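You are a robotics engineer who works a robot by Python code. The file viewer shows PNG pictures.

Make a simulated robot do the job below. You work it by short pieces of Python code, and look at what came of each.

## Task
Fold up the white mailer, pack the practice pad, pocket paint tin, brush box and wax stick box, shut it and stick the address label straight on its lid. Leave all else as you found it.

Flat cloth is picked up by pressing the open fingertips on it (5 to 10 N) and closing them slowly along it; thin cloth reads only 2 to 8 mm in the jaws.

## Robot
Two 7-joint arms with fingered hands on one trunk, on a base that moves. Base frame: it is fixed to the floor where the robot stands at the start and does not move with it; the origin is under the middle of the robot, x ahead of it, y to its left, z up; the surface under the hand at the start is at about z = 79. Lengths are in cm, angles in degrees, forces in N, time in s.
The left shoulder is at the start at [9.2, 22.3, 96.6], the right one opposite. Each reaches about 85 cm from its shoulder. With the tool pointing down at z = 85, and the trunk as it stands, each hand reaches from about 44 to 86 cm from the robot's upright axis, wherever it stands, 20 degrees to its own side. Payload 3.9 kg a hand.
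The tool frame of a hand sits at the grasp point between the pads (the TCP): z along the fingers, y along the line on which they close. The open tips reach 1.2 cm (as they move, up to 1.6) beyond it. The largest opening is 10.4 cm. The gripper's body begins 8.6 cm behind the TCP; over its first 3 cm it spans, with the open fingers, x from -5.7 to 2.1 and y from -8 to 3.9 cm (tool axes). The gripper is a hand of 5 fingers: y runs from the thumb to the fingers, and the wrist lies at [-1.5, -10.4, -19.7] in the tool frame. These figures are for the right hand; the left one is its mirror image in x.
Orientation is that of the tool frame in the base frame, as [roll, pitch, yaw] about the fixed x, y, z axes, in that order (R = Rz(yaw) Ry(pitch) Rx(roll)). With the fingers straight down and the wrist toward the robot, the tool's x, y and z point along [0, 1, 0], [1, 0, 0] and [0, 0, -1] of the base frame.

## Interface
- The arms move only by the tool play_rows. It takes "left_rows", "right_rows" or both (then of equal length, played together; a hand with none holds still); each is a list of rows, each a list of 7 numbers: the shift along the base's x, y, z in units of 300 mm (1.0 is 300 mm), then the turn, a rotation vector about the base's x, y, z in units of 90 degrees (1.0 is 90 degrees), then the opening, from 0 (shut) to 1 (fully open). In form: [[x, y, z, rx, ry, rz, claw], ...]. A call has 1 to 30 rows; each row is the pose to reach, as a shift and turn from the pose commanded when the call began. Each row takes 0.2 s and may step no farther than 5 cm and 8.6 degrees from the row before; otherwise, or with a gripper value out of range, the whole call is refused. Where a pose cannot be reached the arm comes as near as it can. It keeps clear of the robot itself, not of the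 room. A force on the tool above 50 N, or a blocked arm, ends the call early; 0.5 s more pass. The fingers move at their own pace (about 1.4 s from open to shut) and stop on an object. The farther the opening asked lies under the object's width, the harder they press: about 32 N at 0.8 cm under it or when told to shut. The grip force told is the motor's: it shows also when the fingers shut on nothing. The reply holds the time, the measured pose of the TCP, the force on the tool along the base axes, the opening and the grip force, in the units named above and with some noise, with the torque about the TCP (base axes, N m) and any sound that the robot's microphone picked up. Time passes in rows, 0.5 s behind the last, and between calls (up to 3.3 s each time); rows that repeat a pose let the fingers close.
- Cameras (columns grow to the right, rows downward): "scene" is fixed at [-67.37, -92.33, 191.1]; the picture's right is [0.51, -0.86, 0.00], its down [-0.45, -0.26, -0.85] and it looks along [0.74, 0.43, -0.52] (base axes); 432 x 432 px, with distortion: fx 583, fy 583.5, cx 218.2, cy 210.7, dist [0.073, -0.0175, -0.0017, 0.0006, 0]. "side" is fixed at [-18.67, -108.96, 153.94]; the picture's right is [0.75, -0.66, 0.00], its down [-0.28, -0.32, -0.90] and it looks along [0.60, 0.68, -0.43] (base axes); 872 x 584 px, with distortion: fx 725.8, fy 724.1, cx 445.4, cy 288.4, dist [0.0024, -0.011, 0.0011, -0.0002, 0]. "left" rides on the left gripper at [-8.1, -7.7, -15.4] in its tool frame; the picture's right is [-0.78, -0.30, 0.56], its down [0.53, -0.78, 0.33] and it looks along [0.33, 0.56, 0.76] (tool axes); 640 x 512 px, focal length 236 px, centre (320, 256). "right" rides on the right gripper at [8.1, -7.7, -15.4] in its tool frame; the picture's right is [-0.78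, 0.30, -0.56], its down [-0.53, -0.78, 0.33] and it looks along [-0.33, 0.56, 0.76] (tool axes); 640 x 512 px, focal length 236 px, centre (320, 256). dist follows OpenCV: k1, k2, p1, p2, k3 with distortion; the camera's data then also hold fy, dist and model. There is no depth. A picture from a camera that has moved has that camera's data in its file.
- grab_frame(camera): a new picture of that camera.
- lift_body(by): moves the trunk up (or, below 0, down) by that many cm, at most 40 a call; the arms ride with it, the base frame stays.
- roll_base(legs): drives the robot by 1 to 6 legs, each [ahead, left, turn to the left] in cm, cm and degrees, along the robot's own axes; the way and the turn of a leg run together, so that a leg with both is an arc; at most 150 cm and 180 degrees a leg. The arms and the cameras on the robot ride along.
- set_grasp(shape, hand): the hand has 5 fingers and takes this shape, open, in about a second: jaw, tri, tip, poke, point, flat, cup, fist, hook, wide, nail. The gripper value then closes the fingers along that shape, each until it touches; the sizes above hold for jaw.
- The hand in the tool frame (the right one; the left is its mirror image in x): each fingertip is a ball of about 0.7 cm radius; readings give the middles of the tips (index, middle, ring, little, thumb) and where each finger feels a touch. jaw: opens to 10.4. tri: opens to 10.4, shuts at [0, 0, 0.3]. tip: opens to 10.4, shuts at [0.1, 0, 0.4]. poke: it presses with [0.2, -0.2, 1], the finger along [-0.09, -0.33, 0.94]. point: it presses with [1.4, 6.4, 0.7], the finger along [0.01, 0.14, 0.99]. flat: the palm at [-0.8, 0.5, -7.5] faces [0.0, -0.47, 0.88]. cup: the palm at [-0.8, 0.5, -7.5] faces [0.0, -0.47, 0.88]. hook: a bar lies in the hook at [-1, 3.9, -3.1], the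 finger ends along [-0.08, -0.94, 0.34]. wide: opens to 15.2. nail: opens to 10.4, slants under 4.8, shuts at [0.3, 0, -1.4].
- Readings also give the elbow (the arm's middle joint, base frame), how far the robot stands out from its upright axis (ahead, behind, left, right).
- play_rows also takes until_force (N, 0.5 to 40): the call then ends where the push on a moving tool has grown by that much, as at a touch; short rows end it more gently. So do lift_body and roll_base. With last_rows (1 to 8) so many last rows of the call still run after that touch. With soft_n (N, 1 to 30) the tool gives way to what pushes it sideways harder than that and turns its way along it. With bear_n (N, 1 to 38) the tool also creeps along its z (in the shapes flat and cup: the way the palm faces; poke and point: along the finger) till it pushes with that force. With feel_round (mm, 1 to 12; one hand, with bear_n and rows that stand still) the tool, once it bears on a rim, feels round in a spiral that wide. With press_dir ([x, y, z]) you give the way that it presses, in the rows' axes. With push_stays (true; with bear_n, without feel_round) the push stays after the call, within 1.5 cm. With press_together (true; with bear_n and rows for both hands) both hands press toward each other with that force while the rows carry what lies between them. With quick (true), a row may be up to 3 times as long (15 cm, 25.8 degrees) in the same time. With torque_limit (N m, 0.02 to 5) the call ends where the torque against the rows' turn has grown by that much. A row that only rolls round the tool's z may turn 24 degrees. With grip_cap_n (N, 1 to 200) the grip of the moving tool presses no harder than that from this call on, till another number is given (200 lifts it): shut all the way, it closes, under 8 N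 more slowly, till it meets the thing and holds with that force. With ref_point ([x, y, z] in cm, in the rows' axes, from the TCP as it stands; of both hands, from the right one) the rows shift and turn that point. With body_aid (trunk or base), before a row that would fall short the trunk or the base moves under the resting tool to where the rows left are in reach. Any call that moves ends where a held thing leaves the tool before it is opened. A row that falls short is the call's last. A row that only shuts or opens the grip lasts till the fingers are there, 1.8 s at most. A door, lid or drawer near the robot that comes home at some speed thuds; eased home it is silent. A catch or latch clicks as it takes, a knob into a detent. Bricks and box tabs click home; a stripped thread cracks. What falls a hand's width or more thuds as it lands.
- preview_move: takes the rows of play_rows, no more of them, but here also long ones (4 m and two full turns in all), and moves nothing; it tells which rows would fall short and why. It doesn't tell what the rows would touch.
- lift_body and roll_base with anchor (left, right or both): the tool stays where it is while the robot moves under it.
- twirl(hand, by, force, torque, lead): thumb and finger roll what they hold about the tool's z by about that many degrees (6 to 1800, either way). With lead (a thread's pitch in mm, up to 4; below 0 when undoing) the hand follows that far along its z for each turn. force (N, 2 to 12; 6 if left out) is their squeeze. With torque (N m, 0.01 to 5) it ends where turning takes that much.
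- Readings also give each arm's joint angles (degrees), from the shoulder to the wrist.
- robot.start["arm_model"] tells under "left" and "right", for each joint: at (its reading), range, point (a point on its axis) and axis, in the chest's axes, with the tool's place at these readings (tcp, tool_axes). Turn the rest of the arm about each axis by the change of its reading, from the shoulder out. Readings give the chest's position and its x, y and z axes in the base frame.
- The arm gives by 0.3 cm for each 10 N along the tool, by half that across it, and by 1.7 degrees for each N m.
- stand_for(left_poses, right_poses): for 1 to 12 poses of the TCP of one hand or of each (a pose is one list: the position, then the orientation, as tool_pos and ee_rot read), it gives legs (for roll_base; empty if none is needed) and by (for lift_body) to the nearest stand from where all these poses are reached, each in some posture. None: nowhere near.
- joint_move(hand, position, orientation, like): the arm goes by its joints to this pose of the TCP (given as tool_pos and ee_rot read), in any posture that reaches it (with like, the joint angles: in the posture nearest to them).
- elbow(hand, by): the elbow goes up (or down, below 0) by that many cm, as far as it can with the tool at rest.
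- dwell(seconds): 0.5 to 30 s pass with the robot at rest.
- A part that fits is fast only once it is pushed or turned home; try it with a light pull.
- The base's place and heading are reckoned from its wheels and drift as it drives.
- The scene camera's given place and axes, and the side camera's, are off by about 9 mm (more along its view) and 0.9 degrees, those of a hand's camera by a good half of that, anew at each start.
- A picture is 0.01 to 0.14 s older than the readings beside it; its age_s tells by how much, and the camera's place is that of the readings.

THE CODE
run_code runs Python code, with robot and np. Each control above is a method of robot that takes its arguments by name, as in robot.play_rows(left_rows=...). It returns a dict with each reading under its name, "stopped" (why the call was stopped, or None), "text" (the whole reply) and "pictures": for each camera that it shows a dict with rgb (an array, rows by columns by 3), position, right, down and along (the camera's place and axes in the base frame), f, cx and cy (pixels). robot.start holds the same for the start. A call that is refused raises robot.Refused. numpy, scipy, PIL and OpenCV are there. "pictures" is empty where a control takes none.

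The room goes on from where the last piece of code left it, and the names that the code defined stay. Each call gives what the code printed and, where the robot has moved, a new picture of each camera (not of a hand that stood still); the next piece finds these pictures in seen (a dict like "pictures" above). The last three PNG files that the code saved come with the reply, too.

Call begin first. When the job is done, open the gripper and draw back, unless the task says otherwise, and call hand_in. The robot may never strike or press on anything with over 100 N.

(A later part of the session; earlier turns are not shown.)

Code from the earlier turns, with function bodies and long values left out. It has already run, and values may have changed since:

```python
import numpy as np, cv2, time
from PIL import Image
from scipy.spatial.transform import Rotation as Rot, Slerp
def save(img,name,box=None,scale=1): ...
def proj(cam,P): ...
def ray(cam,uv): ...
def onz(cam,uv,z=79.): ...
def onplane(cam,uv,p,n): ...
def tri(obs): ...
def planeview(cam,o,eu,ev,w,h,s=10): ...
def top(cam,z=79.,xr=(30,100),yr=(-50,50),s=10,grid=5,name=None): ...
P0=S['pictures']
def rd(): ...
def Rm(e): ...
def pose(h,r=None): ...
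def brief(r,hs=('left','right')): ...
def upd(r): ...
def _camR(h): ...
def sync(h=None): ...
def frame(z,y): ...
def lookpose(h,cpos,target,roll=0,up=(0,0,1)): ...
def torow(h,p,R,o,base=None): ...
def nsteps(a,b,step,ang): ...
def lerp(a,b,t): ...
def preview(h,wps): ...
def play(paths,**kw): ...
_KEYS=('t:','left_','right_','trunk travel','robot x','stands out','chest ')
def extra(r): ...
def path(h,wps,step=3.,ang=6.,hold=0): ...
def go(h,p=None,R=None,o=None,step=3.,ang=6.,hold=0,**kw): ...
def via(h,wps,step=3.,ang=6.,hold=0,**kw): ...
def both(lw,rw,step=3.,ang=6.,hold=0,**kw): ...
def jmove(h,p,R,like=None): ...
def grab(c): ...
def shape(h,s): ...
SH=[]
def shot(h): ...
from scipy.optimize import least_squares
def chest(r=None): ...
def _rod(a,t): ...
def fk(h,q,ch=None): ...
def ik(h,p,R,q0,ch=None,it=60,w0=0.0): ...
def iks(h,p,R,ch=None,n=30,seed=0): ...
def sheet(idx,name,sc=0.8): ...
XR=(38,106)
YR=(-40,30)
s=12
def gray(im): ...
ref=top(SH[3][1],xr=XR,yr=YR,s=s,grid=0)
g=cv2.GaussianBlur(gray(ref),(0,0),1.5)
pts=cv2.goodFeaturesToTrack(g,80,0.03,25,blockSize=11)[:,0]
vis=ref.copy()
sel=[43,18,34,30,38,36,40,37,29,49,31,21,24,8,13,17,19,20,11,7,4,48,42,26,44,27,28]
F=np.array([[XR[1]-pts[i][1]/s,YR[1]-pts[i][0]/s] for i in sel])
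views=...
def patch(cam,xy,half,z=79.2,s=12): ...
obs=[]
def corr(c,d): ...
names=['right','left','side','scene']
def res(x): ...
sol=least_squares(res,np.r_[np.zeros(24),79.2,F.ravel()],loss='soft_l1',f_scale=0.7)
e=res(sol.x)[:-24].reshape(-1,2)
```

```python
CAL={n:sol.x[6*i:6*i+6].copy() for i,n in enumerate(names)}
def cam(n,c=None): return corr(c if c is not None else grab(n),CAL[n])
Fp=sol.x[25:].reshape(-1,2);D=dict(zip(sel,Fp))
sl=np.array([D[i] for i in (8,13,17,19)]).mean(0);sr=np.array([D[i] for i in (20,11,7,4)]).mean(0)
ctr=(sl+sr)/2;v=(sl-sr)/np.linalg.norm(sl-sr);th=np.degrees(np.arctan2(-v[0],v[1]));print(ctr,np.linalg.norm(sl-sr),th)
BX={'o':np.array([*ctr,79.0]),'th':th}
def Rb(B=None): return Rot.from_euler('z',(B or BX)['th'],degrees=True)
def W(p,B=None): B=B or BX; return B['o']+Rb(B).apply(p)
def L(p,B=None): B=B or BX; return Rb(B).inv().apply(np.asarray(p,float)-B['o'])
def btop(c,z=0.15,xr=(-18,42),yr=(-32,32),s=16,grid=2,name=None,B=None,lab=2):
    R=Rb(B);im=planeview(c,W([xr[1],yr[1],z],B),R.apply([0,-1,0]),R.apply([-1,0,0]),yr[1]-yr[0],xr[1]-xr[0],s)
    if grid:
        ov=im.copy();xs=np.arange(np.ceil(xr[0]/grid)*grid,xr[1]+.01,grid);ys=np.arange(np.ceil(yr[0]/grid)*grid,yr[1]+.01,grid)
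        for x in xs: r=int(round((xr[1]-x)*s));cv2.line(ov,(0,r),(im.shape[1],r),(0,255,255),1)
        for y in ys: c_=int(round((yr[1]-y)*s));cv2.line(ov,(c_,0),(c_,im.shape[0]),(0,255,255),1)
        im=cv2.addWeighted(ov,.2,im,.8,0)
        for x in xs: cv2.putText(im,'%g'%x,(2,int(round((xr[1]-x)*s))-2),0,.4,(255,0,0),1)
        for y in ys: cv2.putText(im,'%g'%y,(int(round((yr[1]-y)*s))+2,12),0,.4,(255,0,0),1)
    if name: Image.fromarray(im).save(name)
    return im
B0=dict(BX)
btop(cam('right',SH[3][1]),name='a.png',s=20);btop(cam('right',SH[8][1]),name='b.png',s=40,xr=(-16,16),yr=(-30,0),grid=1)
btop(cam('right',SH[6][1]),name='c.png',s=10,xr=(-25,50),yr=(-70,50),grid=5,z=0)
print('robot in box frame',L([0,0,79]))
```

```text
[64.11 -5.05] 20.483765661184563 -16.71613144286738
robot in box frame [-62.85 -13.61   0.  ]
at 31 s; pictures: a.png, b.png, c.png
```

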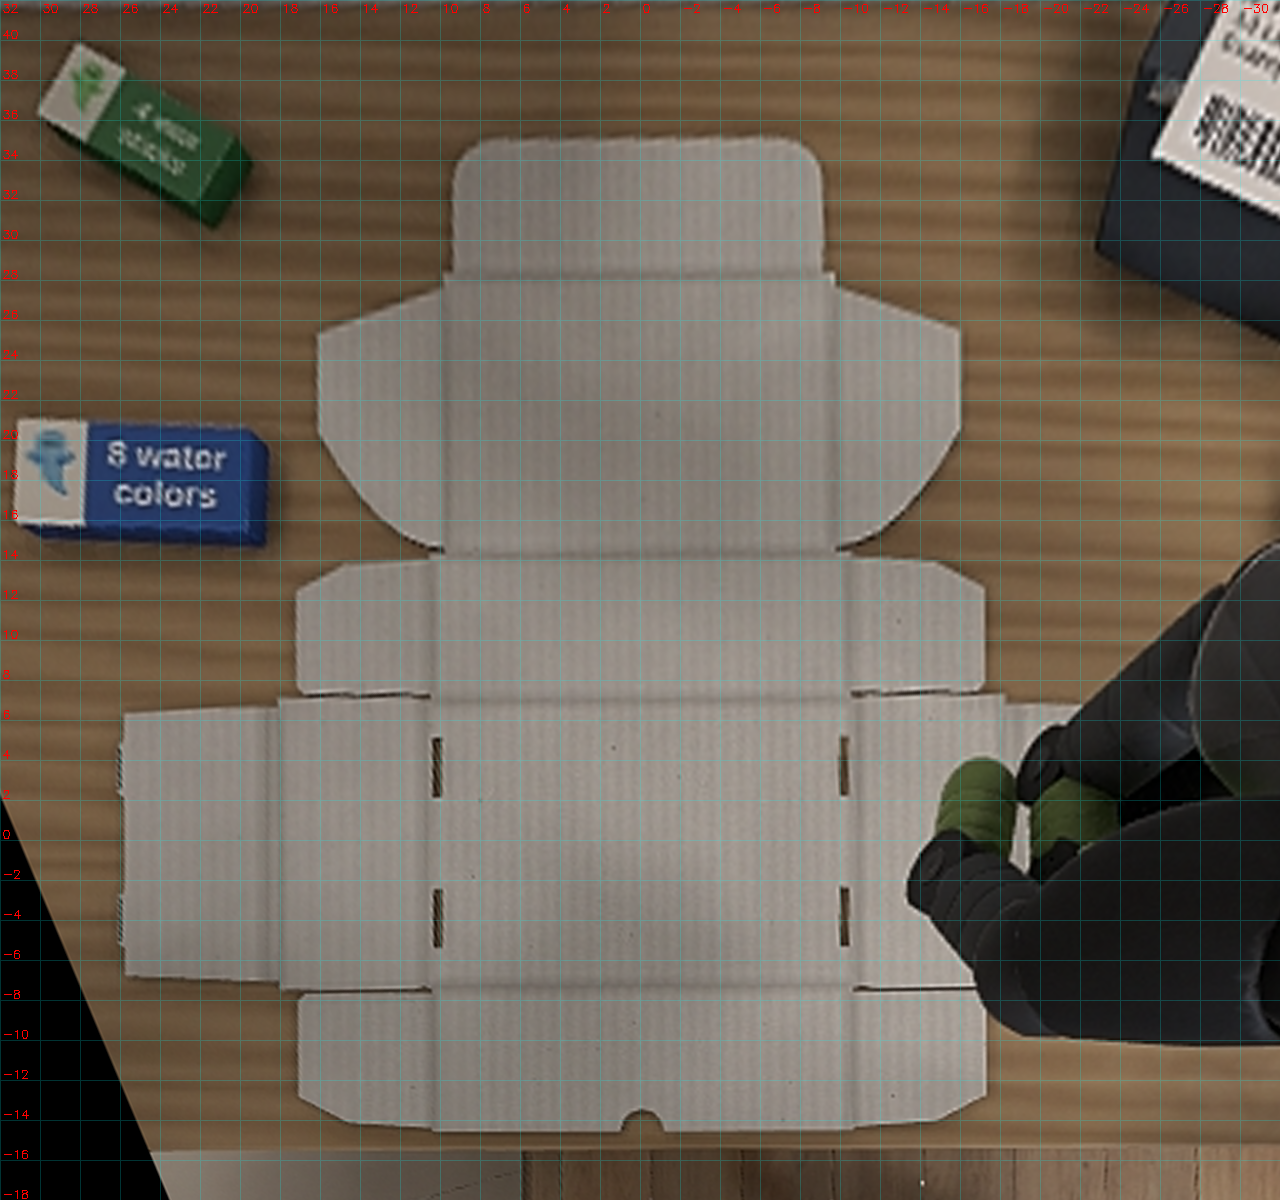

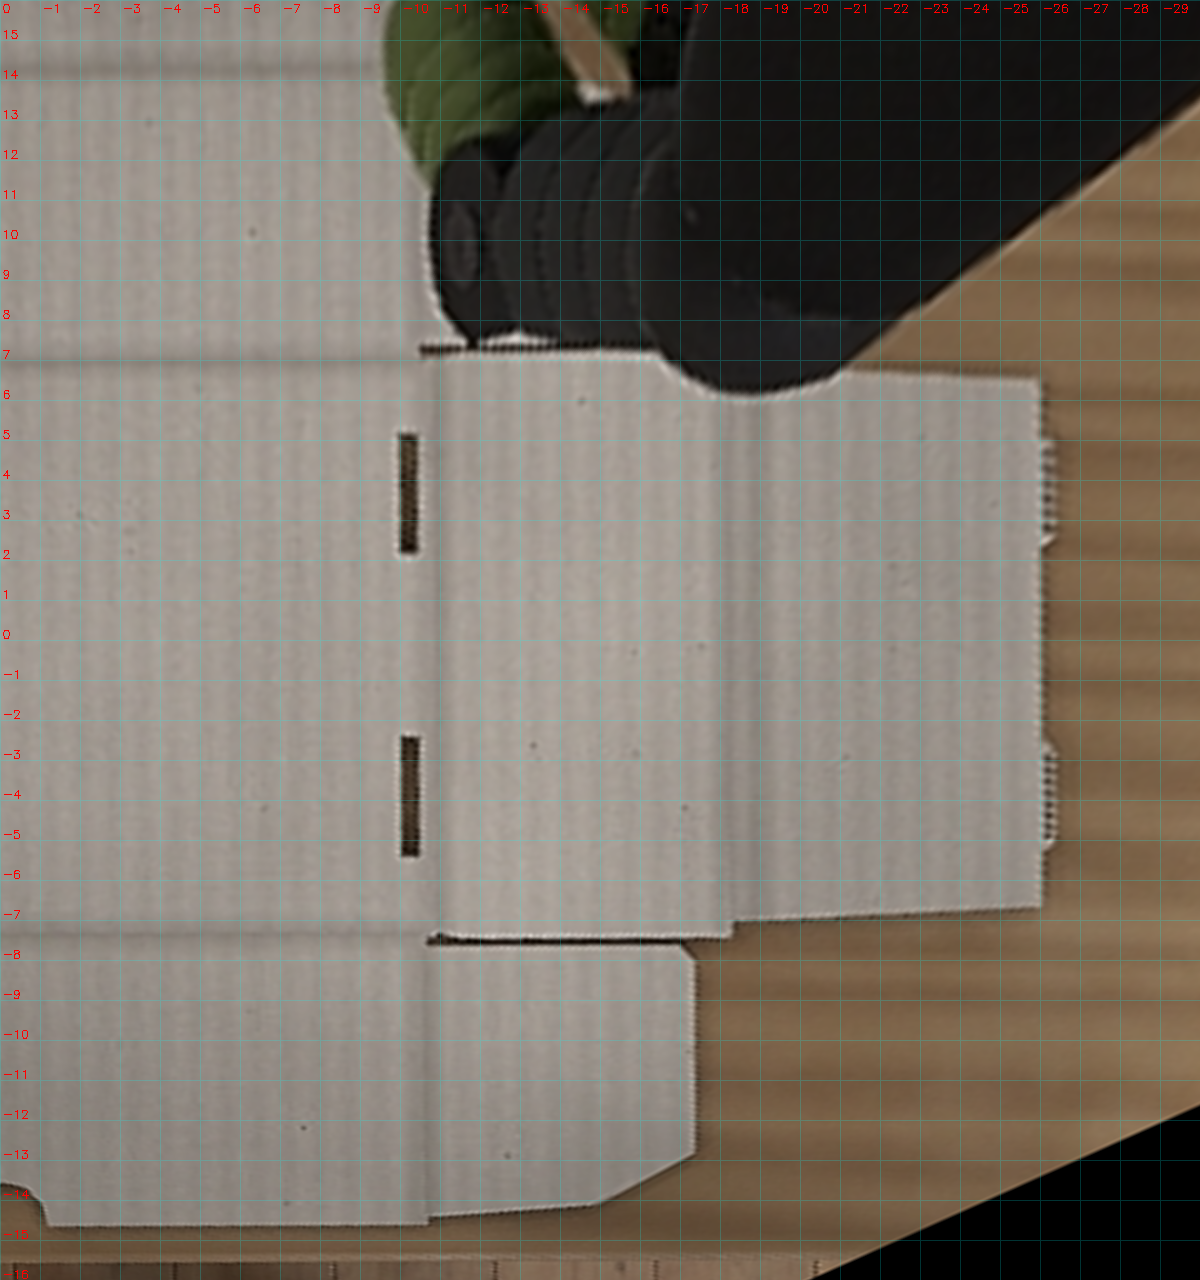

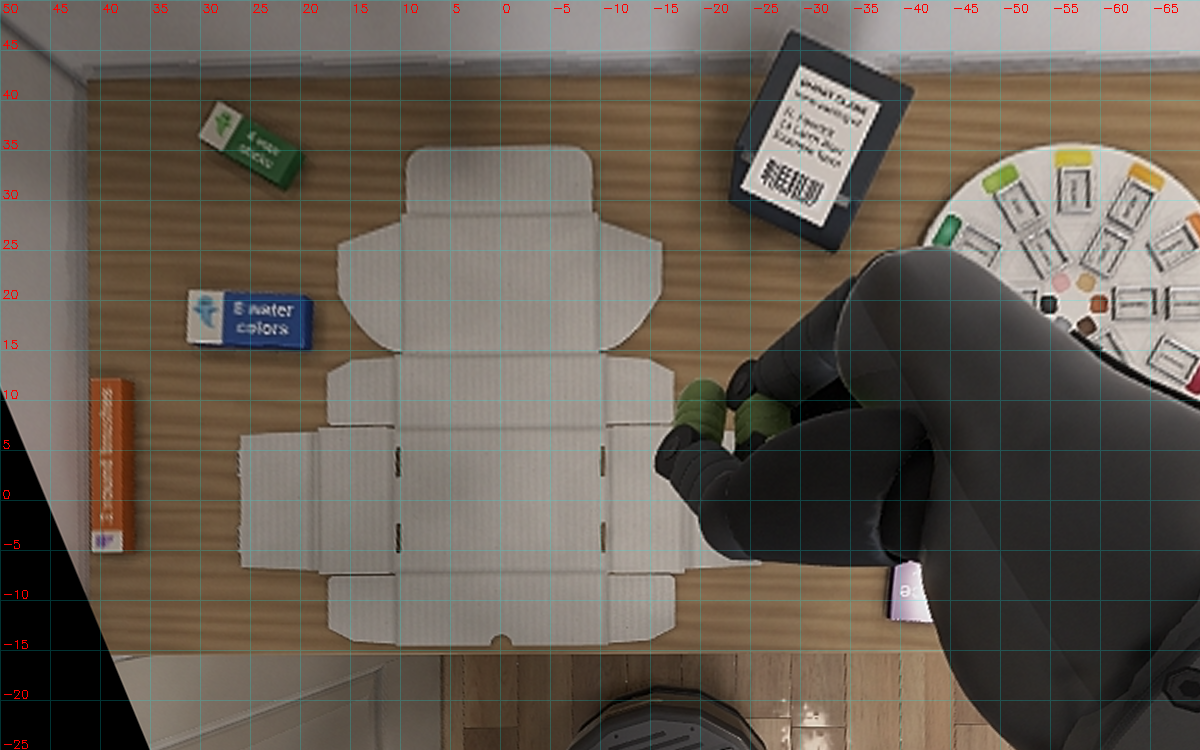

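```python
r=go('left',[56,6,98],Rm([180,0,90]),step=4,ang=8)
cp=np.array([52,-14,101.])
p,R=lookpose('right',cp,[66,-1,96],0)
print(p,R.as_euler('xyz',degrees=True),p+R.apply([-1.5,-10.4,-19.7]));preview('right',[(p,R)])
print(onz(cam('right',SH[6][1]),(305,405),25))
```

```text
>> left joints allow a turn about the tool's z of: [140.0, -120.0]
[64.64 -2.31 92.89] [130.17 -37.   146.32] [ 55.95 -22.67  95.79]
every row is in reach
right fingertips at the last pose, as now bent (base frame): [[63.1, -7.1, 96.0], [64.0, -7.8, 94.9], [64.7, -9.0, 94.1], [65.4, -9.9, 93.6], [64.2, -2.5, 96.3]]
[ 28.39 -10.72  25.  ]
at 32 s; pictures: scene, left, side
```

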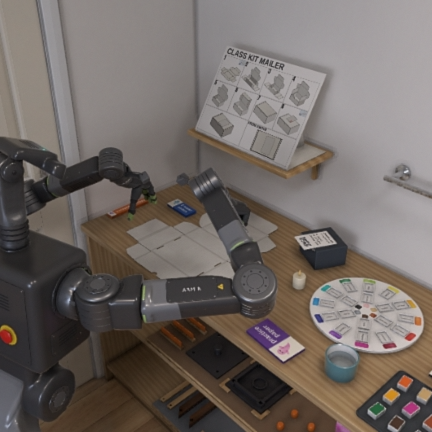

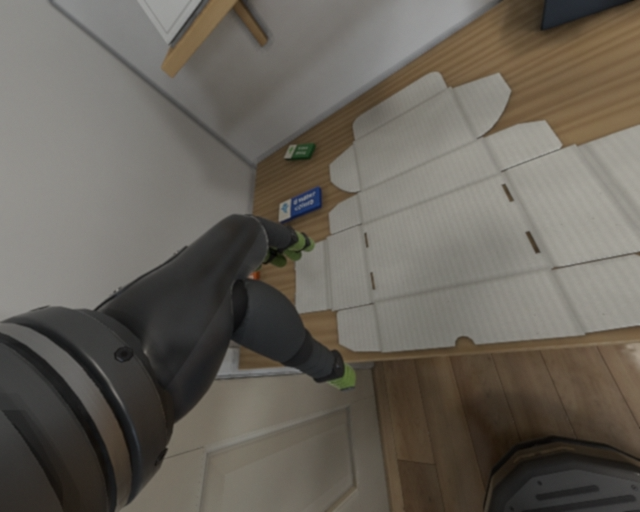

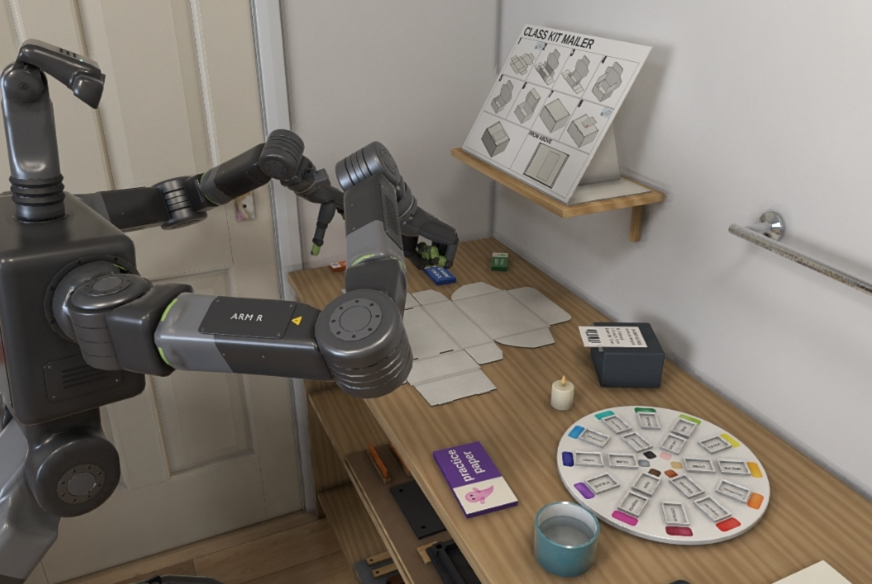

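```python
r=go('left',[58,6,100])
p,R=lookpose('right',np.array([52,-14,103.]),[66,-1,98],0)
r=go('right',p,R,step=3,ang=7,hold=2);brief(r)
HS={}
def handview(tag):
    c=cam('right');p,R=pose('left');r=rd()
    im=planeview(c,p+R.apply([0,-14,-20]),R.apply([0,1,0]),R.apply([0,0,1]),26,24,20)
    for t in r['left_fingertips']:
        q=proj(c,p+R.apply(t));w=onplane(c,q,p,R.apply([1,0,0]));w=R.inv().apply(w-p)
        cv2.circle(im,(int((w[1]+14)*20),int((w[2]+20)*20)),3,(255,0,0),-1)
    for k in range(-20,5,2): cv2.putText(im,str(k),(0,(k+20)*20+4),0,.35,(255,255,0),1)
    for k in range(-14,13,2): cv2.putText(im,str(k),((k+14)*20-4,475),0,.35,(255,255,0),1)
    cv2.putText(im,tag,(300,20),0,.7,(255,0,0),2);print(tag,r['left_width'],r['left_fingertips']);HS[tag]=(im,c,r['left_fingertips']);return im
handview('jaw')
shape('left','nail');handview('nail1')
go('left',o=0.45,hold=5);handview('nail.45')
go('left',o=0.2,hold=5);handview('nail.2')
go('left',o=0.0,hold=5);handview('nail0')
shape('left','poke');handview('poke')
shape('left','point');handview('point')
shape('left','jaw');go('left',o=0,hold=8);handview('jaw0')
def mos(tags,name): 
    ims=[HS[t][0] for t in tags];Image.fromarray(np.vstack([np.hstack(ims[:2]),np.hstack(ims[2:4])])).save(name)
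mos(['nail1','nail.45','nail.2','nail0'],'a.png');mos(['jaw','jaw0','poke','point'],'b.png')
```

```text
>> left joints allow a turn about the tool's z of: [130.0, -100.0]
  >> right joints allow a turn about the tool's z of: [20.0, -50.0]
left p [57.88, 6.37, 100.27] e [-180.0, 0.0, 90.5] F [1.5, 0.5, 0.2] w 10.35 g 0.1 j [86.7, 20.0, -59.3, 92.3, 46.9, -99.9, 56.6]
right p [64.3, -2.21, 95.08] e [129.7, -37.2, 147.1] F [0.3, 0.0, 0.4] w 0.0 g 0.1 j [102.2, 29.6, -126.4, 72.8, -114.1, -34.3, -108.1]
jaw 10.35 [[-0.65, 5.86, 0.27], [1.08, 5.83, 0.37], [2.78, 5.97, 0.01], [4.26, 5.73, -1.95], [0.02, -5.88, 0.17]]
nail1 10.32 [[-0.03, 5.79, 0.26], [0.91, -0.43, -4.23], [2.52, -0.88, -4.99], [3.6, -0.93, -5.52], [0.02, -5.88, 0.17]]
  >> left joints allow a turn about the tool's z of: [130.0, -100.0]
nail.45 4.76 [[-0.11, 3.15, -1.46], [0.88, -0.39, -4.64], [2.56, -0.7, -5.48], [3.63, -0.79, -6.14], [-0.09, -3.1, -1.49]]
  >> left joints allow a turn about the tool's z of: [130.0, -100.0]
nail.2 2.08 [[-0.3, 1.71, -1.4], [0.88, -0.39, -4.64], [2.56, -0.7, -5.48], [3.59, -0.88, -6.12], [-0.23, -1.79, -1.54]]
  >> left joints allow a turn about the tool's z of: [130.0, -100.0]
nail0 0.02 [[-0.32, 0.25, -1.37], [0.77, -0.36, -5.64], [2.48, -0.66, -6.46], [3.56, -0.66, -6.92], [-0.35, -0.64, -1.51]]
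poke 0.02 [[-0.26, 0.51, 0.45], [0.92, -0.24, -4.14], [2.56, -0.75, -5.1], [3.75, -0.83, -5.59], [-0.94, -0.01, -3.87]]
point 0.02 [[-1.38, 6.5, -0.14], [1.0, -0.76, -5.25], [2.46, -1.07, -5.84], [3.72, -1.09, -6.01], [-1.86, 3.29, -2.76]]
  >> left joints allow a turn about the tool's z of: [130.0, -100.0]
jaw0 0.81 [[-0.51, 2.6, 0.43], [1.04, 0.26, 0.36], [2.82, 0.24, -0.04], [4.35, 3.32, -1.15], [0.02, -0.56, 0.26]]
at 57 s; pictures: scene, right, left, side, a.png, b.png
```

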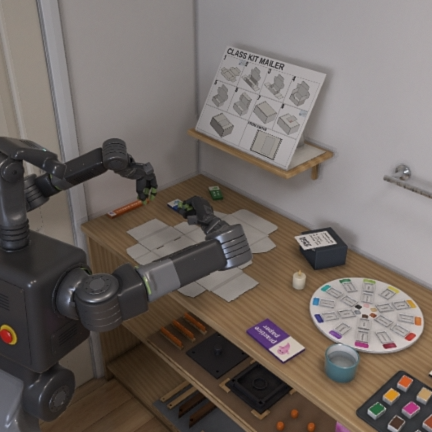

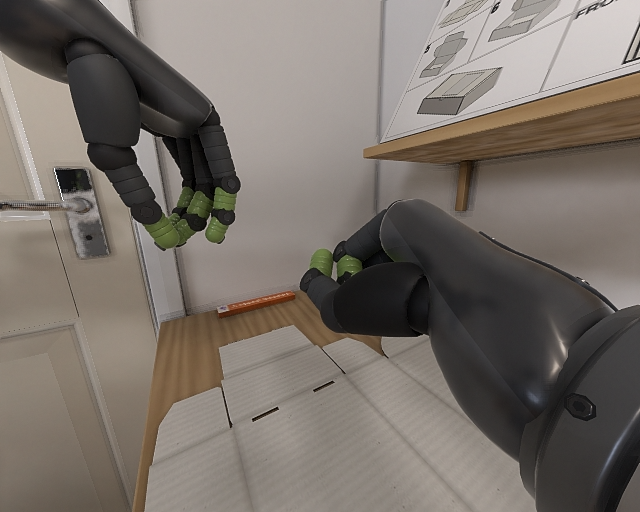

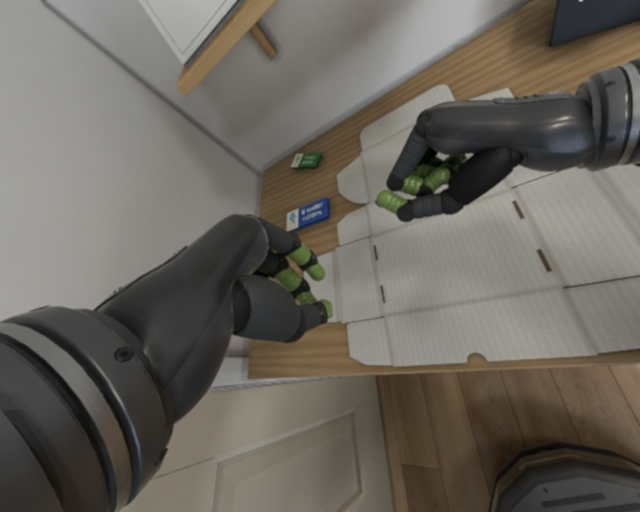

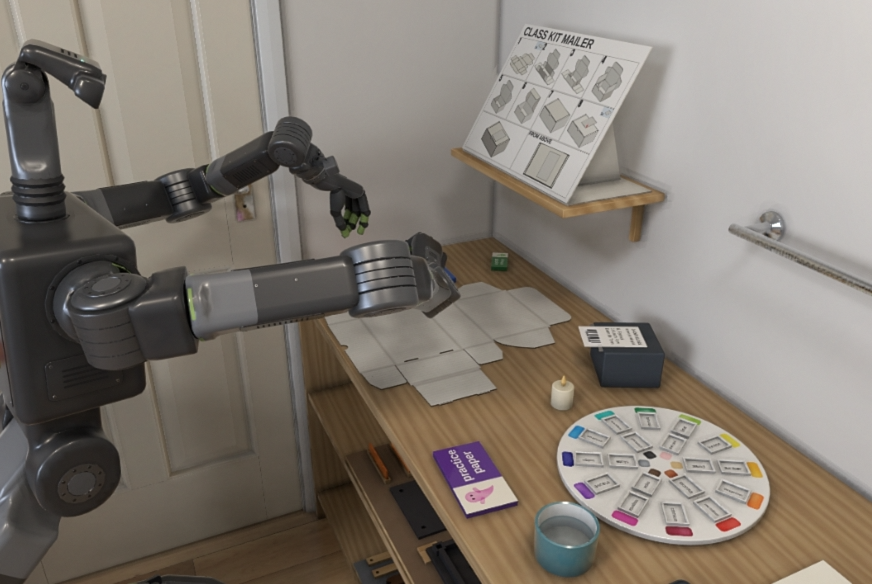

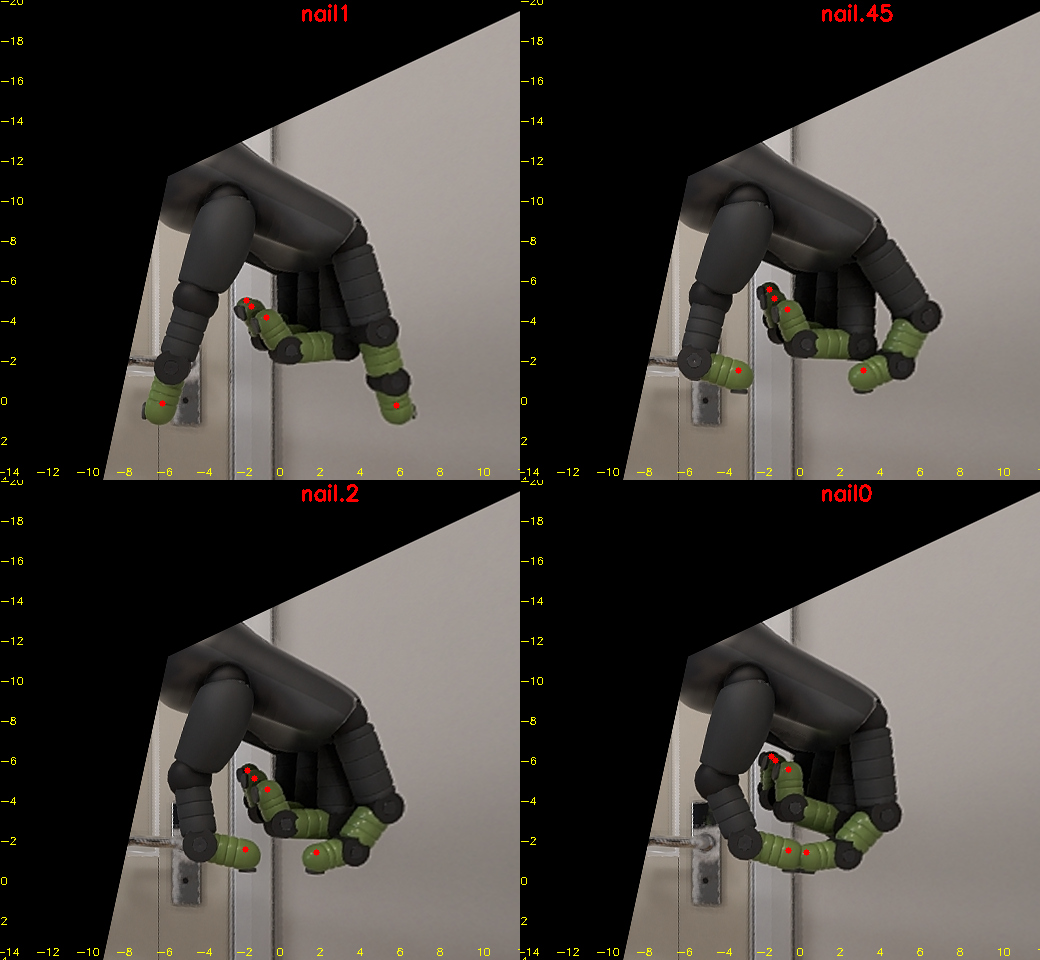

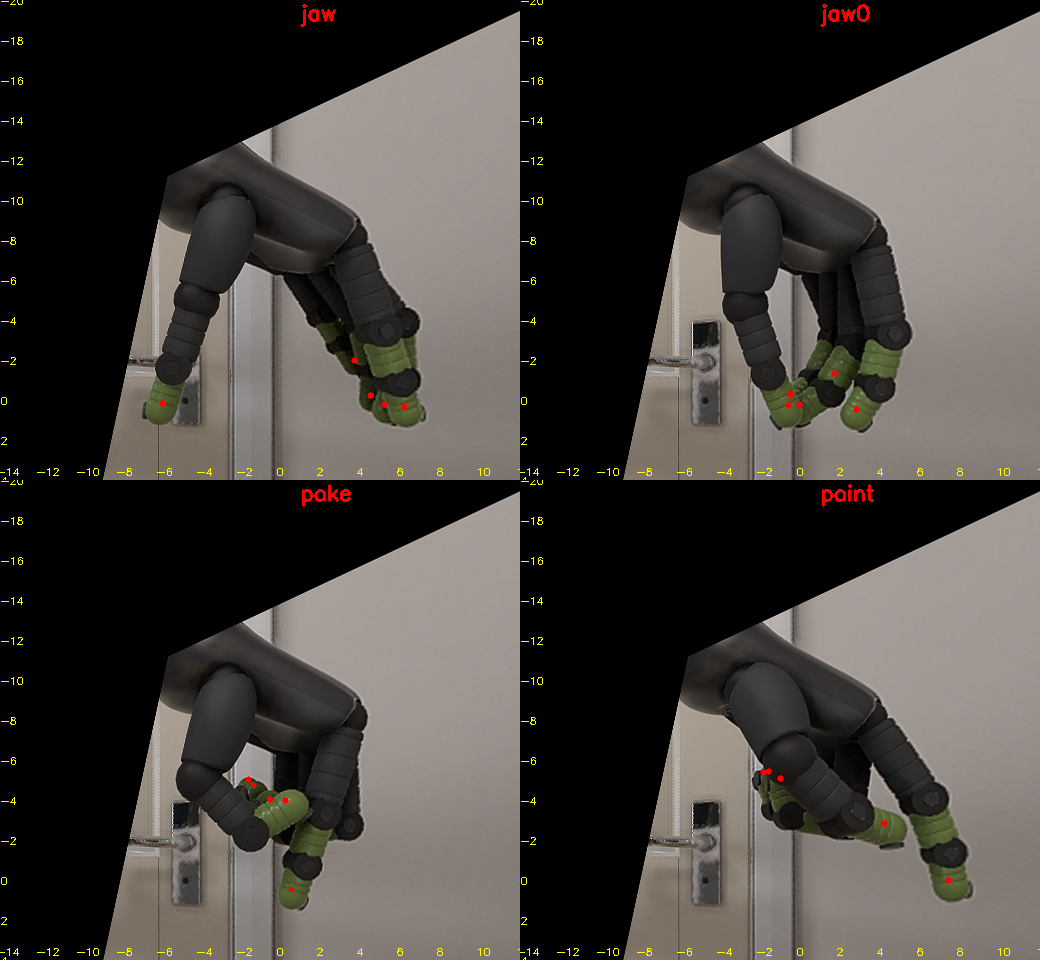

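```python
c1=cam('left',SH[1][1]);c2=cam('left',SH[7][1]);c3=cam('right',seen['right']);c4=cam('side',seen['side'])
p,e=tri([(c2,(292,503)),(cam('side',P0['side']),(197,196))]);print('handle tip',L(p),e)
p,e=tri([(c2,(262,406)),(c1,(198,416)),(c3,(80,204))]);print('handle root',L(p),e)
p,e=tri([(c2,(331,129)),(c1,(288,68)),(c3,(364,158))]);print('shelf left front low',L(p),e)
p,e=tri([(cam('right',SH[6][1]),(351,88)),(cam('right',SH[0][1]),(495,140)),(cam('side',P0['side']),(565,217))]);print('shelf right front low',L(p),e)
r=go('left',o=1.0,hold=3)
r=go('right',[52,-22,98],Rm([180,0,95]),step=3,ang=7);brief(r)
print(r['text'])
```

```text
handle tip [-34.32  38.27  23.16] [0.07, 0.07]
handle root [-23.5   44.72  22.97] [0.17, 0.21, 0.06]
shelf left front low [20.91 23.61 29.96] [0.14, 0.11, 0.05]
shelf right front low [ 21.02 -22.58  30.13] [0.04, 0.03, 0.02]
  >> left joints allow a turn about the tool's z of: [130.0, -100.0]
  >> right joints allow a turn about the tool's z of: [320.0, -30.0]
left p [57.87, 6.32, 100.28] e [-180.0, 0.0, 90.5] F [0.3, -0.3, -0.1] w 10.27 g 0.0 j [86.7, 20.0, -59.3, 92.1, 46.9, -99.7, 56.5]
right p [51.7, -22.0, 98.15] e [179.9, -0.7, 94.9] F [0.7, 0.2, 0.2] w 0.0 g 0.0 j [136.8, 50.7, -127.8, 113.2, -100.9, 54.2, -119.2]
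t: 61.1
left_tool_pos: [57.87, 6.32, 100.28]
left_ee_rot: [-180.0, 0.0, 90.5]
left_force: [0.3, -0.3, -0.1]
left_torque: [0.0, 0.01, 0.0]
left_width: 10.27
left_gripper_force: 0.0
left_shape: jaw
left_fingertips: [[-0.49, 5.45, 0.44], [1.06, 5.89, 0.35], [2.86, 6.04, 0.0], [4.32, 5.51, -1.87], [0.08, -5.94, 0.2]]
left_joint angles: [86.7, 20.0, -59.3, 92.1, 46.9, -99.7, 56.5]
left_elbow: [35.25, 31.79, 106.34]
right_tool_pos: [51.7, -22.0, 98.15]
right_ee_rot: [179.9, -0.7, 94.9]
right_force: [0.7, 0.2, 0.2]
right_torque: [-0.03, 0.02, 0.01]
right_width: 0.0
right_gripper_force: 0.0
right_shape: fist
right_fingertips: [[0.5, -0.51, -5.79], [-0.95, -0.8, -5.83], [-2.49, -0.98, -6.31], [-3.7, -0.96, -6.64], [1.95, 1.82, -1.9]]
right_joint angles: [136.8, 50.7, -127.8, 113.2, -100.9, 54.2, -119.2]
right_elbow: [21.23, -46.73, 123.85]
right joints allow a turn about the tool's z of: [320.0, -30.0]
trunk travel left (down, up): [-22.4, 16.7]
robot x, y, heading: [0.0, 0.17, -0.1]
stands out: [65.5, 40.5, 39.3, 54.6]
chest position: [0.15, -0.11, 110.79]
chest axes: [[0.9946, 0.0001, -0.1037], [0.0, 1.0, 0.0009], [0.1037, -0.0009, 0.9946]]
at 61 s; pictures: scene, right, left, side
```

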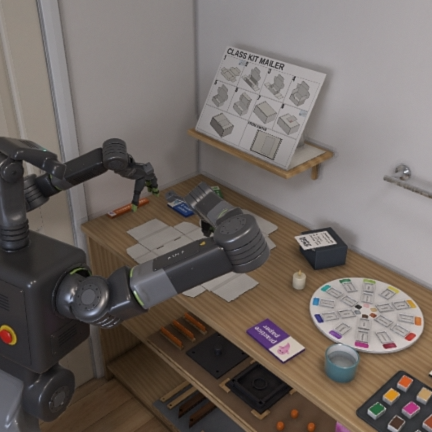

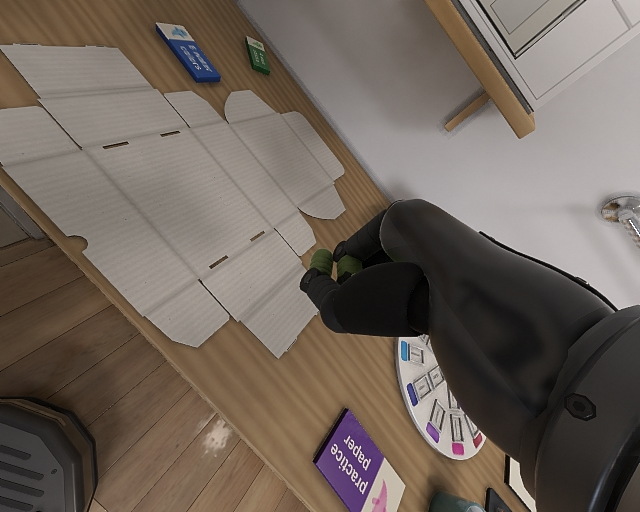

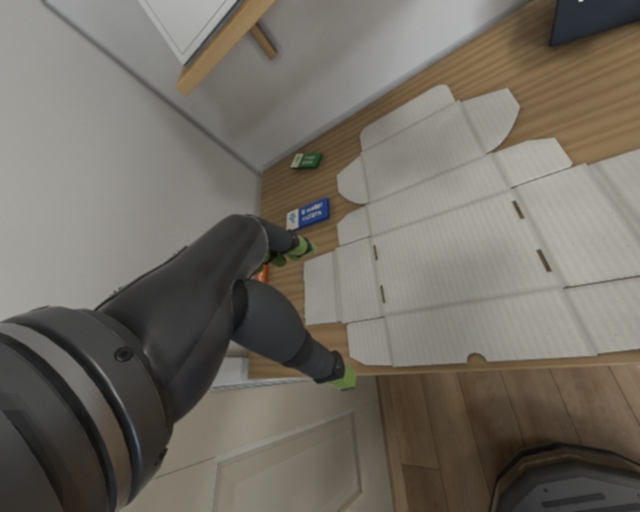

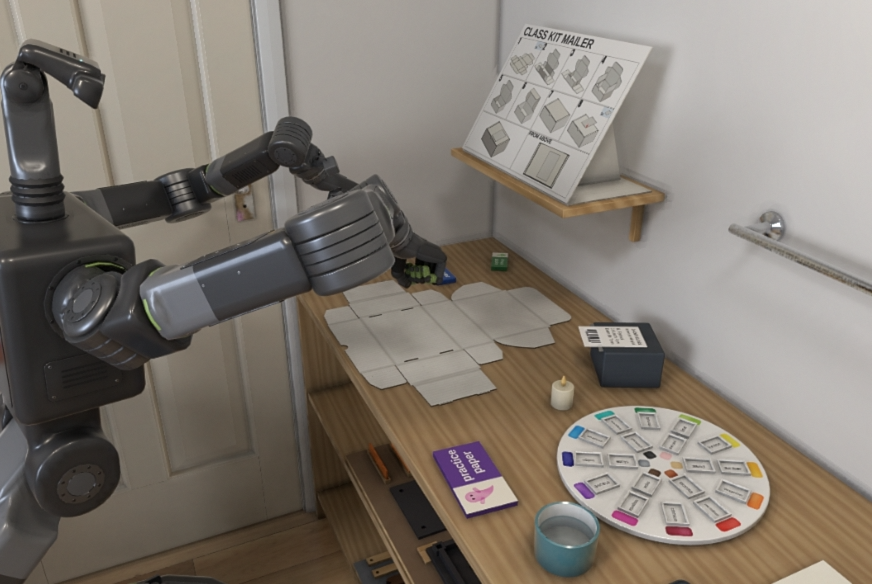

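```python
r=upd(robot.roll_base(legs=[[0,0,-16.6],[-5,5,0]]));sync();extra(r);brief(r);print(r['robot x, y, heading'],L([*r['robot x, y, heading'][:2],79]))
for h in ('left','right'): print(h,L(pose(h)[0]),L(r[h+'_elbow']))
def regist(c,z=0.14,guess=None,ids=None,verbose=True):
    """find the flat blank's features, return box pose"""
    G=guess or BX;A=[];Bp=[]
    for j,i in enumerate(sel):
        if ids is not None and i not in ids: continue
        fl=L([*Fp[j],79.14],B0)
        def pt(cam_,Bf,half): return cv2.GaussianBlur(gray(btop(cam_,z,(fl[0]-half,fl[0]+half),(fl[1]-half,fl[1]+half),12,0,B=Bf)),(0,0),1.2)
        T=pt(REFC,B0,1.5);I=pt(c,G,3.5)
        m=cv2.matchTemplate(I,T,cv2.TM_CCOEFF_NORMED);_,mx,_,l=cv2.minMaxLoc(m)
        if mx<0.85 or min(l)==0 or max(l)==m.shape[0]-1:continue
        A.append(fl[:2]);Bp.append(W([fl[0]-(l[1]/12-2),fl[1]-(l[0]/12-2),0],G)[:2])
    A=np.array(A);Bp=np.array(Bp)
    f=lambda x:(A@Rot.from_euler('z',x[2],degrees=True).as_matrix()[:2,:2].T+x[:2]-Bp).ravel()
    s_=least_squares(f,[*G['o'][:2],G['th']],loss='cauchy',f_scale=0.15)
    Bn={'o':np.array([*s_.x[:2],G['o'][2]]),'th':s_.x[2]}
    if verbose:print(len(A),'pts; in table frame',L(Bn['o'],TB)[:2],round(Bn['th']-TB['th'],2),'res',np.median(np.abs(s_.fun)).round(2))
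    return Bn
REFC=cam('right',SH[3][1]);TB=dict(B0)
cl=cam('left');cr=cam('right');regist(cl);regist(cr);regist(cam('side'))
```

```text
left p [53.86, -4.52, 100.28] e [-179.9, -0.2, 73.6] F [-0.4, 0.5, 0.0] w 10.27 g 0.1 j [86.7, 20.0, -59.3, 92.0, 46.8, -99.7, 56.5]
right p [39.81, -29.81, 98.08] e [-180.0, -0.3, 78.2] F [-0.1, 0.0, 0.8] w 0.0 g 0.1 j [136.7, 50.4, -127.8, 112.9, -100.9, 54.2, -119.4]
[-3.11, 5.98, -16.9] [-67.55  -8.77   0.  ]
left [-9.97 -2.44 21.28] [-32.52  23.27  27.27]
right [-16.15 -30.71  19.08] [-46.24 -55.34  44.98]
20 pts; in table frame [ 0.11 -0.35] -0.23 res 0.03
21 pts; in table frame [ 0.31 -0.4 ] -0.39 res 0.04
20 pts; in table frame [-0.    0.02] -0.2 res 0.04
at 64 s; pictures: scene, right, left, side
```

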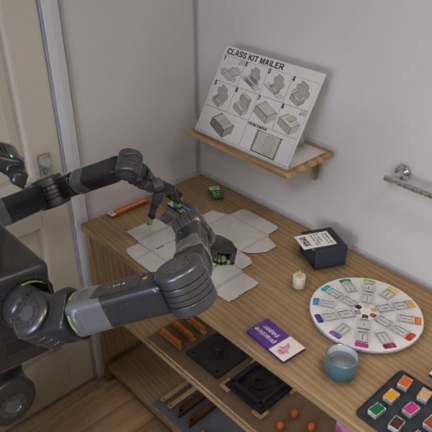

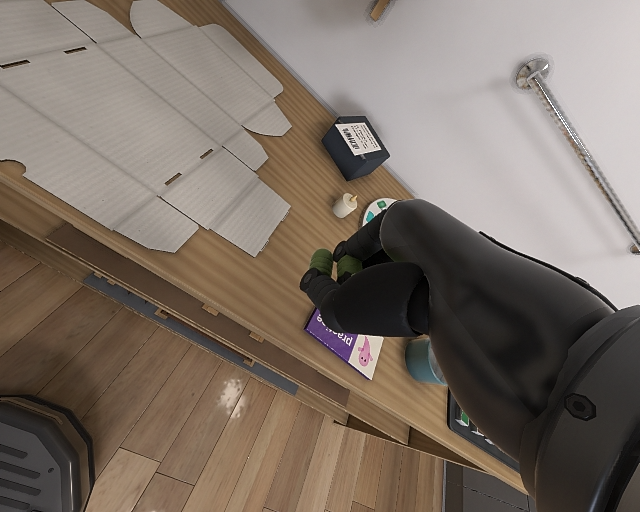

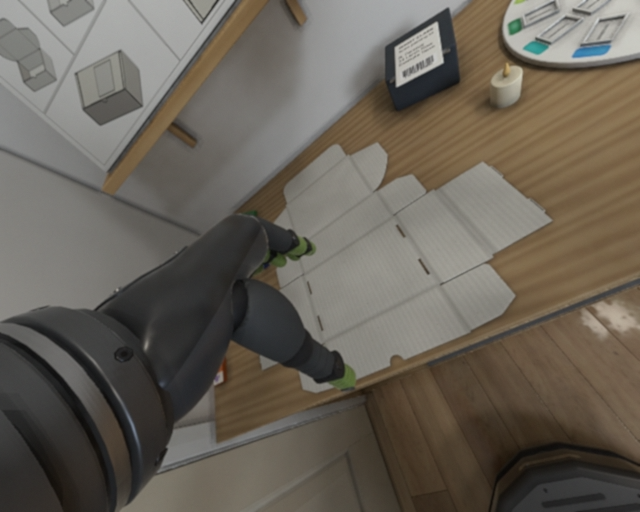

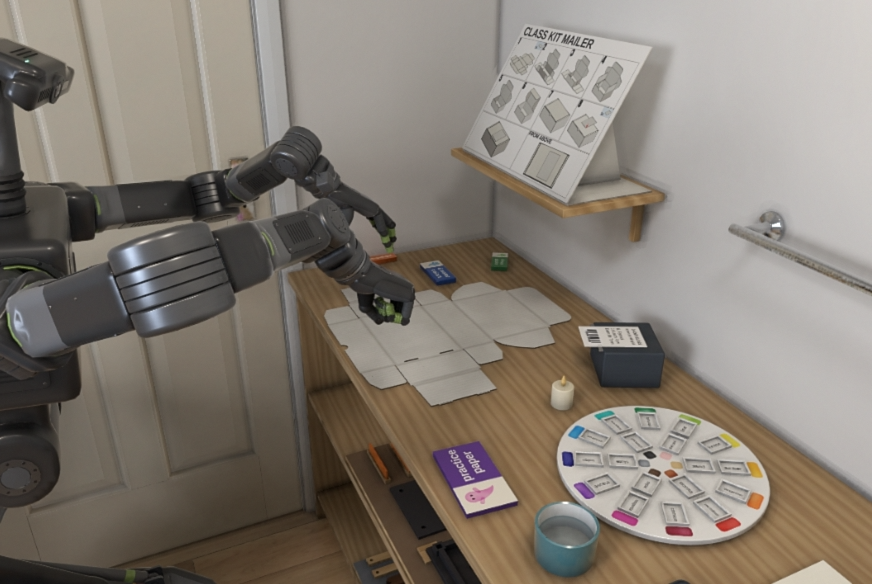

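```python
a=regist(cl,verbose=False);b=regist(cr,verbose=False)
TB={'o':(a['o']+b['o'])/2,'th':(a['th']+b['th'])/2};BX=dict(TB)
def cam(n,c=None):
    o=corr(c if c is not None else grab(n),CAL[n])
    if n in('side','scene'):
        Rr=Rb(TB)*Rb(B0).inv();o['position']=W(L(o['position'],B0),TB)
        for k in('right','down','along'):o[k]=Rr.apply(o[k])
    return o
def ori(yaw=0,pitch=0,lean=0,B=None):
    # yaw: left positive; pitch: fingers tip forward; lean: fingers tip to the left
    return Rb(B)*Rot.from_euler('z',yaw,degrees=True)*Rot.from_euler('x',lean,degrees=True)*Rot.from_euler('y',-pitch,degrees=True)*Rm([180,0,90])
def st(hs=('left','right'),B=None):
    r=rd()
    for h in hs:
        p,R=pose(h);Ri=Rb(B).inv()
        f=r.get(h+'_mean force',r[h+'_force'])
        print(h,'tcp',L(p,B),'idx',L(p+R.apply(r[h+'_fingertips'][0]),B),'thb',L(p+R.apply(r[h+'_fingertips'][4]),B),'F',Ri.apply(f),'w',r[h+'_width'],'g',r[h+'_gripper_force'],'elb',L(r[h+'_elbow'],TB).round(0),'q',np.round(r[h+'_joint angles']).astype(int))
    if r['stopped']:print('STOPPED:',r['stopped'])
_KEYS=_KEYS+('left joints allow','right joints allow')
r=go('left',W([5,3,4]),ori(-10),hold=1);st()
r=go('left',W([5,3,0.3]),step=0.4,until_force=3);st();print(r['text'])
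```

```text
left tcp [4.98 3.05 3.87] idx [10.26  1.62  3.43] thb [-0.86  4.15  3.67] F [0.48 0.15 0.4 ] w 10.27 g 0.1 elb [-33.  19.  22.] q [ 78  12 -60  44  48 -59  20]
right tcp [-16.21 -30.46  19.1 ] idx [-16.77 -30.04  24.89] thb [-14.58 -28.36  21.01] F [-0.52  0.68 -0.1 ] w 0.0 g 0.0 elb [-47. -55.  45.] q [ 137   50 -128  113 -101   54 -119]
  >> left_touch: [-, [0.91, 6.18, 1.1], -, -, -]
  >> stopped in row 9 (left hand): the force on the tool changed by as much as was asked; the commanded pose now lies on the row's line, as far along as the tool got
left tcp [4.9  2.78 1.42] idx [10.19  1.36  1.01] thb [-0.94  3.88  1.19] F [-0.17 -0.47  0.7 ] w 10.27 g 0.1 elb [-33.  18.  21.] q [ 76  11 -60  43  46 -56  20]
right tcp [-16.17 -30.45  19.05] idx [-16.72 -30.03  24.84] thb [-14.54 -28.36  20.96] F [ 0.37 -0.2   0.6 ] w 0.0 g 0.1 elb [-47. -55.  45.] q [ 137   50 -128  113 -101   54 -119]
STOPPED: stopped in row 9 (left hand): the force on the tool changed by as much as was asked; the commanded pose now lies on the row's line, as far along as the tool got
t: 68.2
left_tool_pos: [69.7, -4.24, 80.42]
left_ee_rot: [179.7, 0.2, 63.1]
left_force: [-0.3, -0.4, 0.7]
left_torque: [-0.01, -0.05, 0.01]
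left_width: 10.27
left_gripper_force: 0.1
left_shape: jaw
left_fingertips: [[-0.49, 5.45, 0.44], [1.06, 5.89, 0.35], [2.86, 6.04, 0.0], [4.32, 5.51, -1.87], [0.08, -5.94, 0.2]]
left_touch: [-, [0.91, 6.18, 1.1], -, -, -]
left_joint angles: [75.9, 10.6, -60.2, 42.8, 46.3, -56.3, 19.7]
left_elbow: [37.97, 21.45, 100.32]
right_tool_pos: [39.82, -29.85, 98.05]
right_ee_rot: [-180.0, -0.3, 78.2]
right_force: [0.3, -0.3, 0.6]
right_torque: [0.02, 0.02, -0.01]
right_width: 0.0
right_gripper_force: 0.1
right_shape: fist
right_fingertips: [[0.5, -0.51, -5.79], [-0.95, -0.8, -5.83], [-2.49, -0.98, -6.31], [-3.7, -0.96, -6.64], [1.95, 1.82, -1.9]]
right_joint angles: [136.8, 50.4, -127.8, 113.0, -100.9, 54.3, -119.4]
right_elbow: [3.67, -44.18, 123.7]
left joints allow a turn about the tool's z of: [30.0, -50.0]
trunk travel left (down, up): [-22.4, 16.8]
robot x, y, heading: [-3.1, 5.96, -16.9]
stands out: [80.9, 40.5, 34.4, 54.5]
chest position: [-3.14, 6.2, 110.77]
chest axes: [[0.9518, -0.2887, -0.104], [0.2903, 0.9569, 0.0009], [0.0992, -0.031, 0.9946]]
stopped in row 9 (left hand): the force on the tool changed by as much as was asked; the commanded pose now lies on the row's line, as far along as the tool got
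at 68 s; pictures: scene, left, side
```

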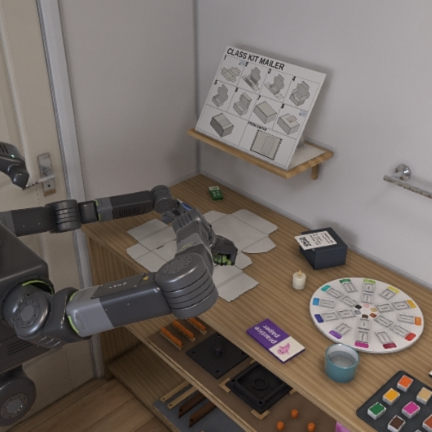

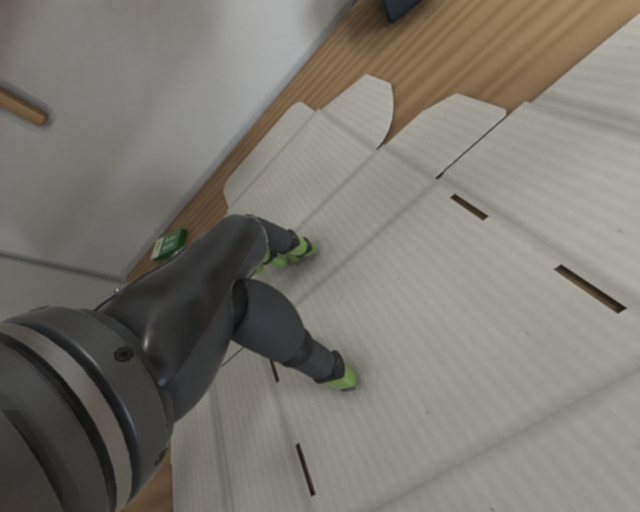

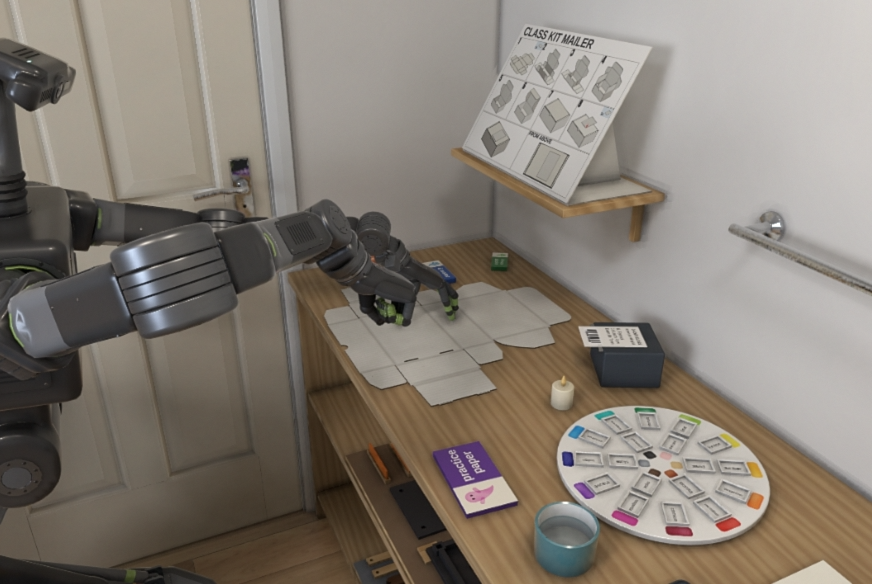

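```python
z0=L(pose('left')[0])[2]
r=via('left',[(W([4.9,2.8,z0]),ori(-10,1)),(W([4.9,2.8,z0]),None),(W([4.9,2.8,z0]),None),(W([4.9,2.8,z0]),None),(W([-0.1,-0.2,z0]),None)],step=0.6,bear_n=4,hold=2);st()
G={'o':W([-5,-3,0]),'th':BX['th']}
regist(cam('side'),guess=G);regist(cam('right'),guess=G);BX=regist(cam('left'),guess=G)
```

```text
>> left_touch: [-, [0.77, 6.23, 1.09], -, -, [0.06, -5.89, 0.8]]
left tcp [ 0.01 -0.06  1.32] idx [ 5.3  -1.47  1.05] thb [-5.83  1.03  1.  ] F [0.95 0.77 4.55] w 10.31 g 0.2 elb [-35.  21.  19.] q [ 70  16 -62  64  39 -63  34]
right tcp [-16.21 -30.44  19.09] idx [-16.76 -30.02  24.88] thb [-14.57 -28.35  21.  ] F [-0.05 -0.26  0.53] w 0.0 g 0.1 elb [-47. -55.  45.] q [ 137   50 -128  113 -101   54 -119]
Traceback (most recent call last):
  File "code19", line 5, in <module>
    regist(cam('side'),guess=G);regist(cam('right'),guess=G);BX=regist(cam('left'),guess=G)
    ~~~~~~^^^^^^^^^^^^^^^^^^^^^
  File "code17", line 17, in regist
    s_=least_squares(f,[*G['o'][:2],G['th']],loss='cauchy',f_scale=0.15)
  File "code17", line 16, in <lambda>
    f=lambda x:(A@Rot.from_euler('z',x[2],degrees=True).as_matrix()[:2,:2].T+x[:2]-Bp).ravel()
                ~^~~~~~~~~~~~~~~~~~~~~~~~~~~~~~~~~~~~~~~~~~~~~~~~~~~~~~~~~~~
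ValueError: matmul: Input operand 1 has a mismatch in its core dimension 0, with gufunc signature (n?,k),(k,m?)->(n?,m?) (size 2 is different from 0)
at 72 s; pictures: scene, left, side
```

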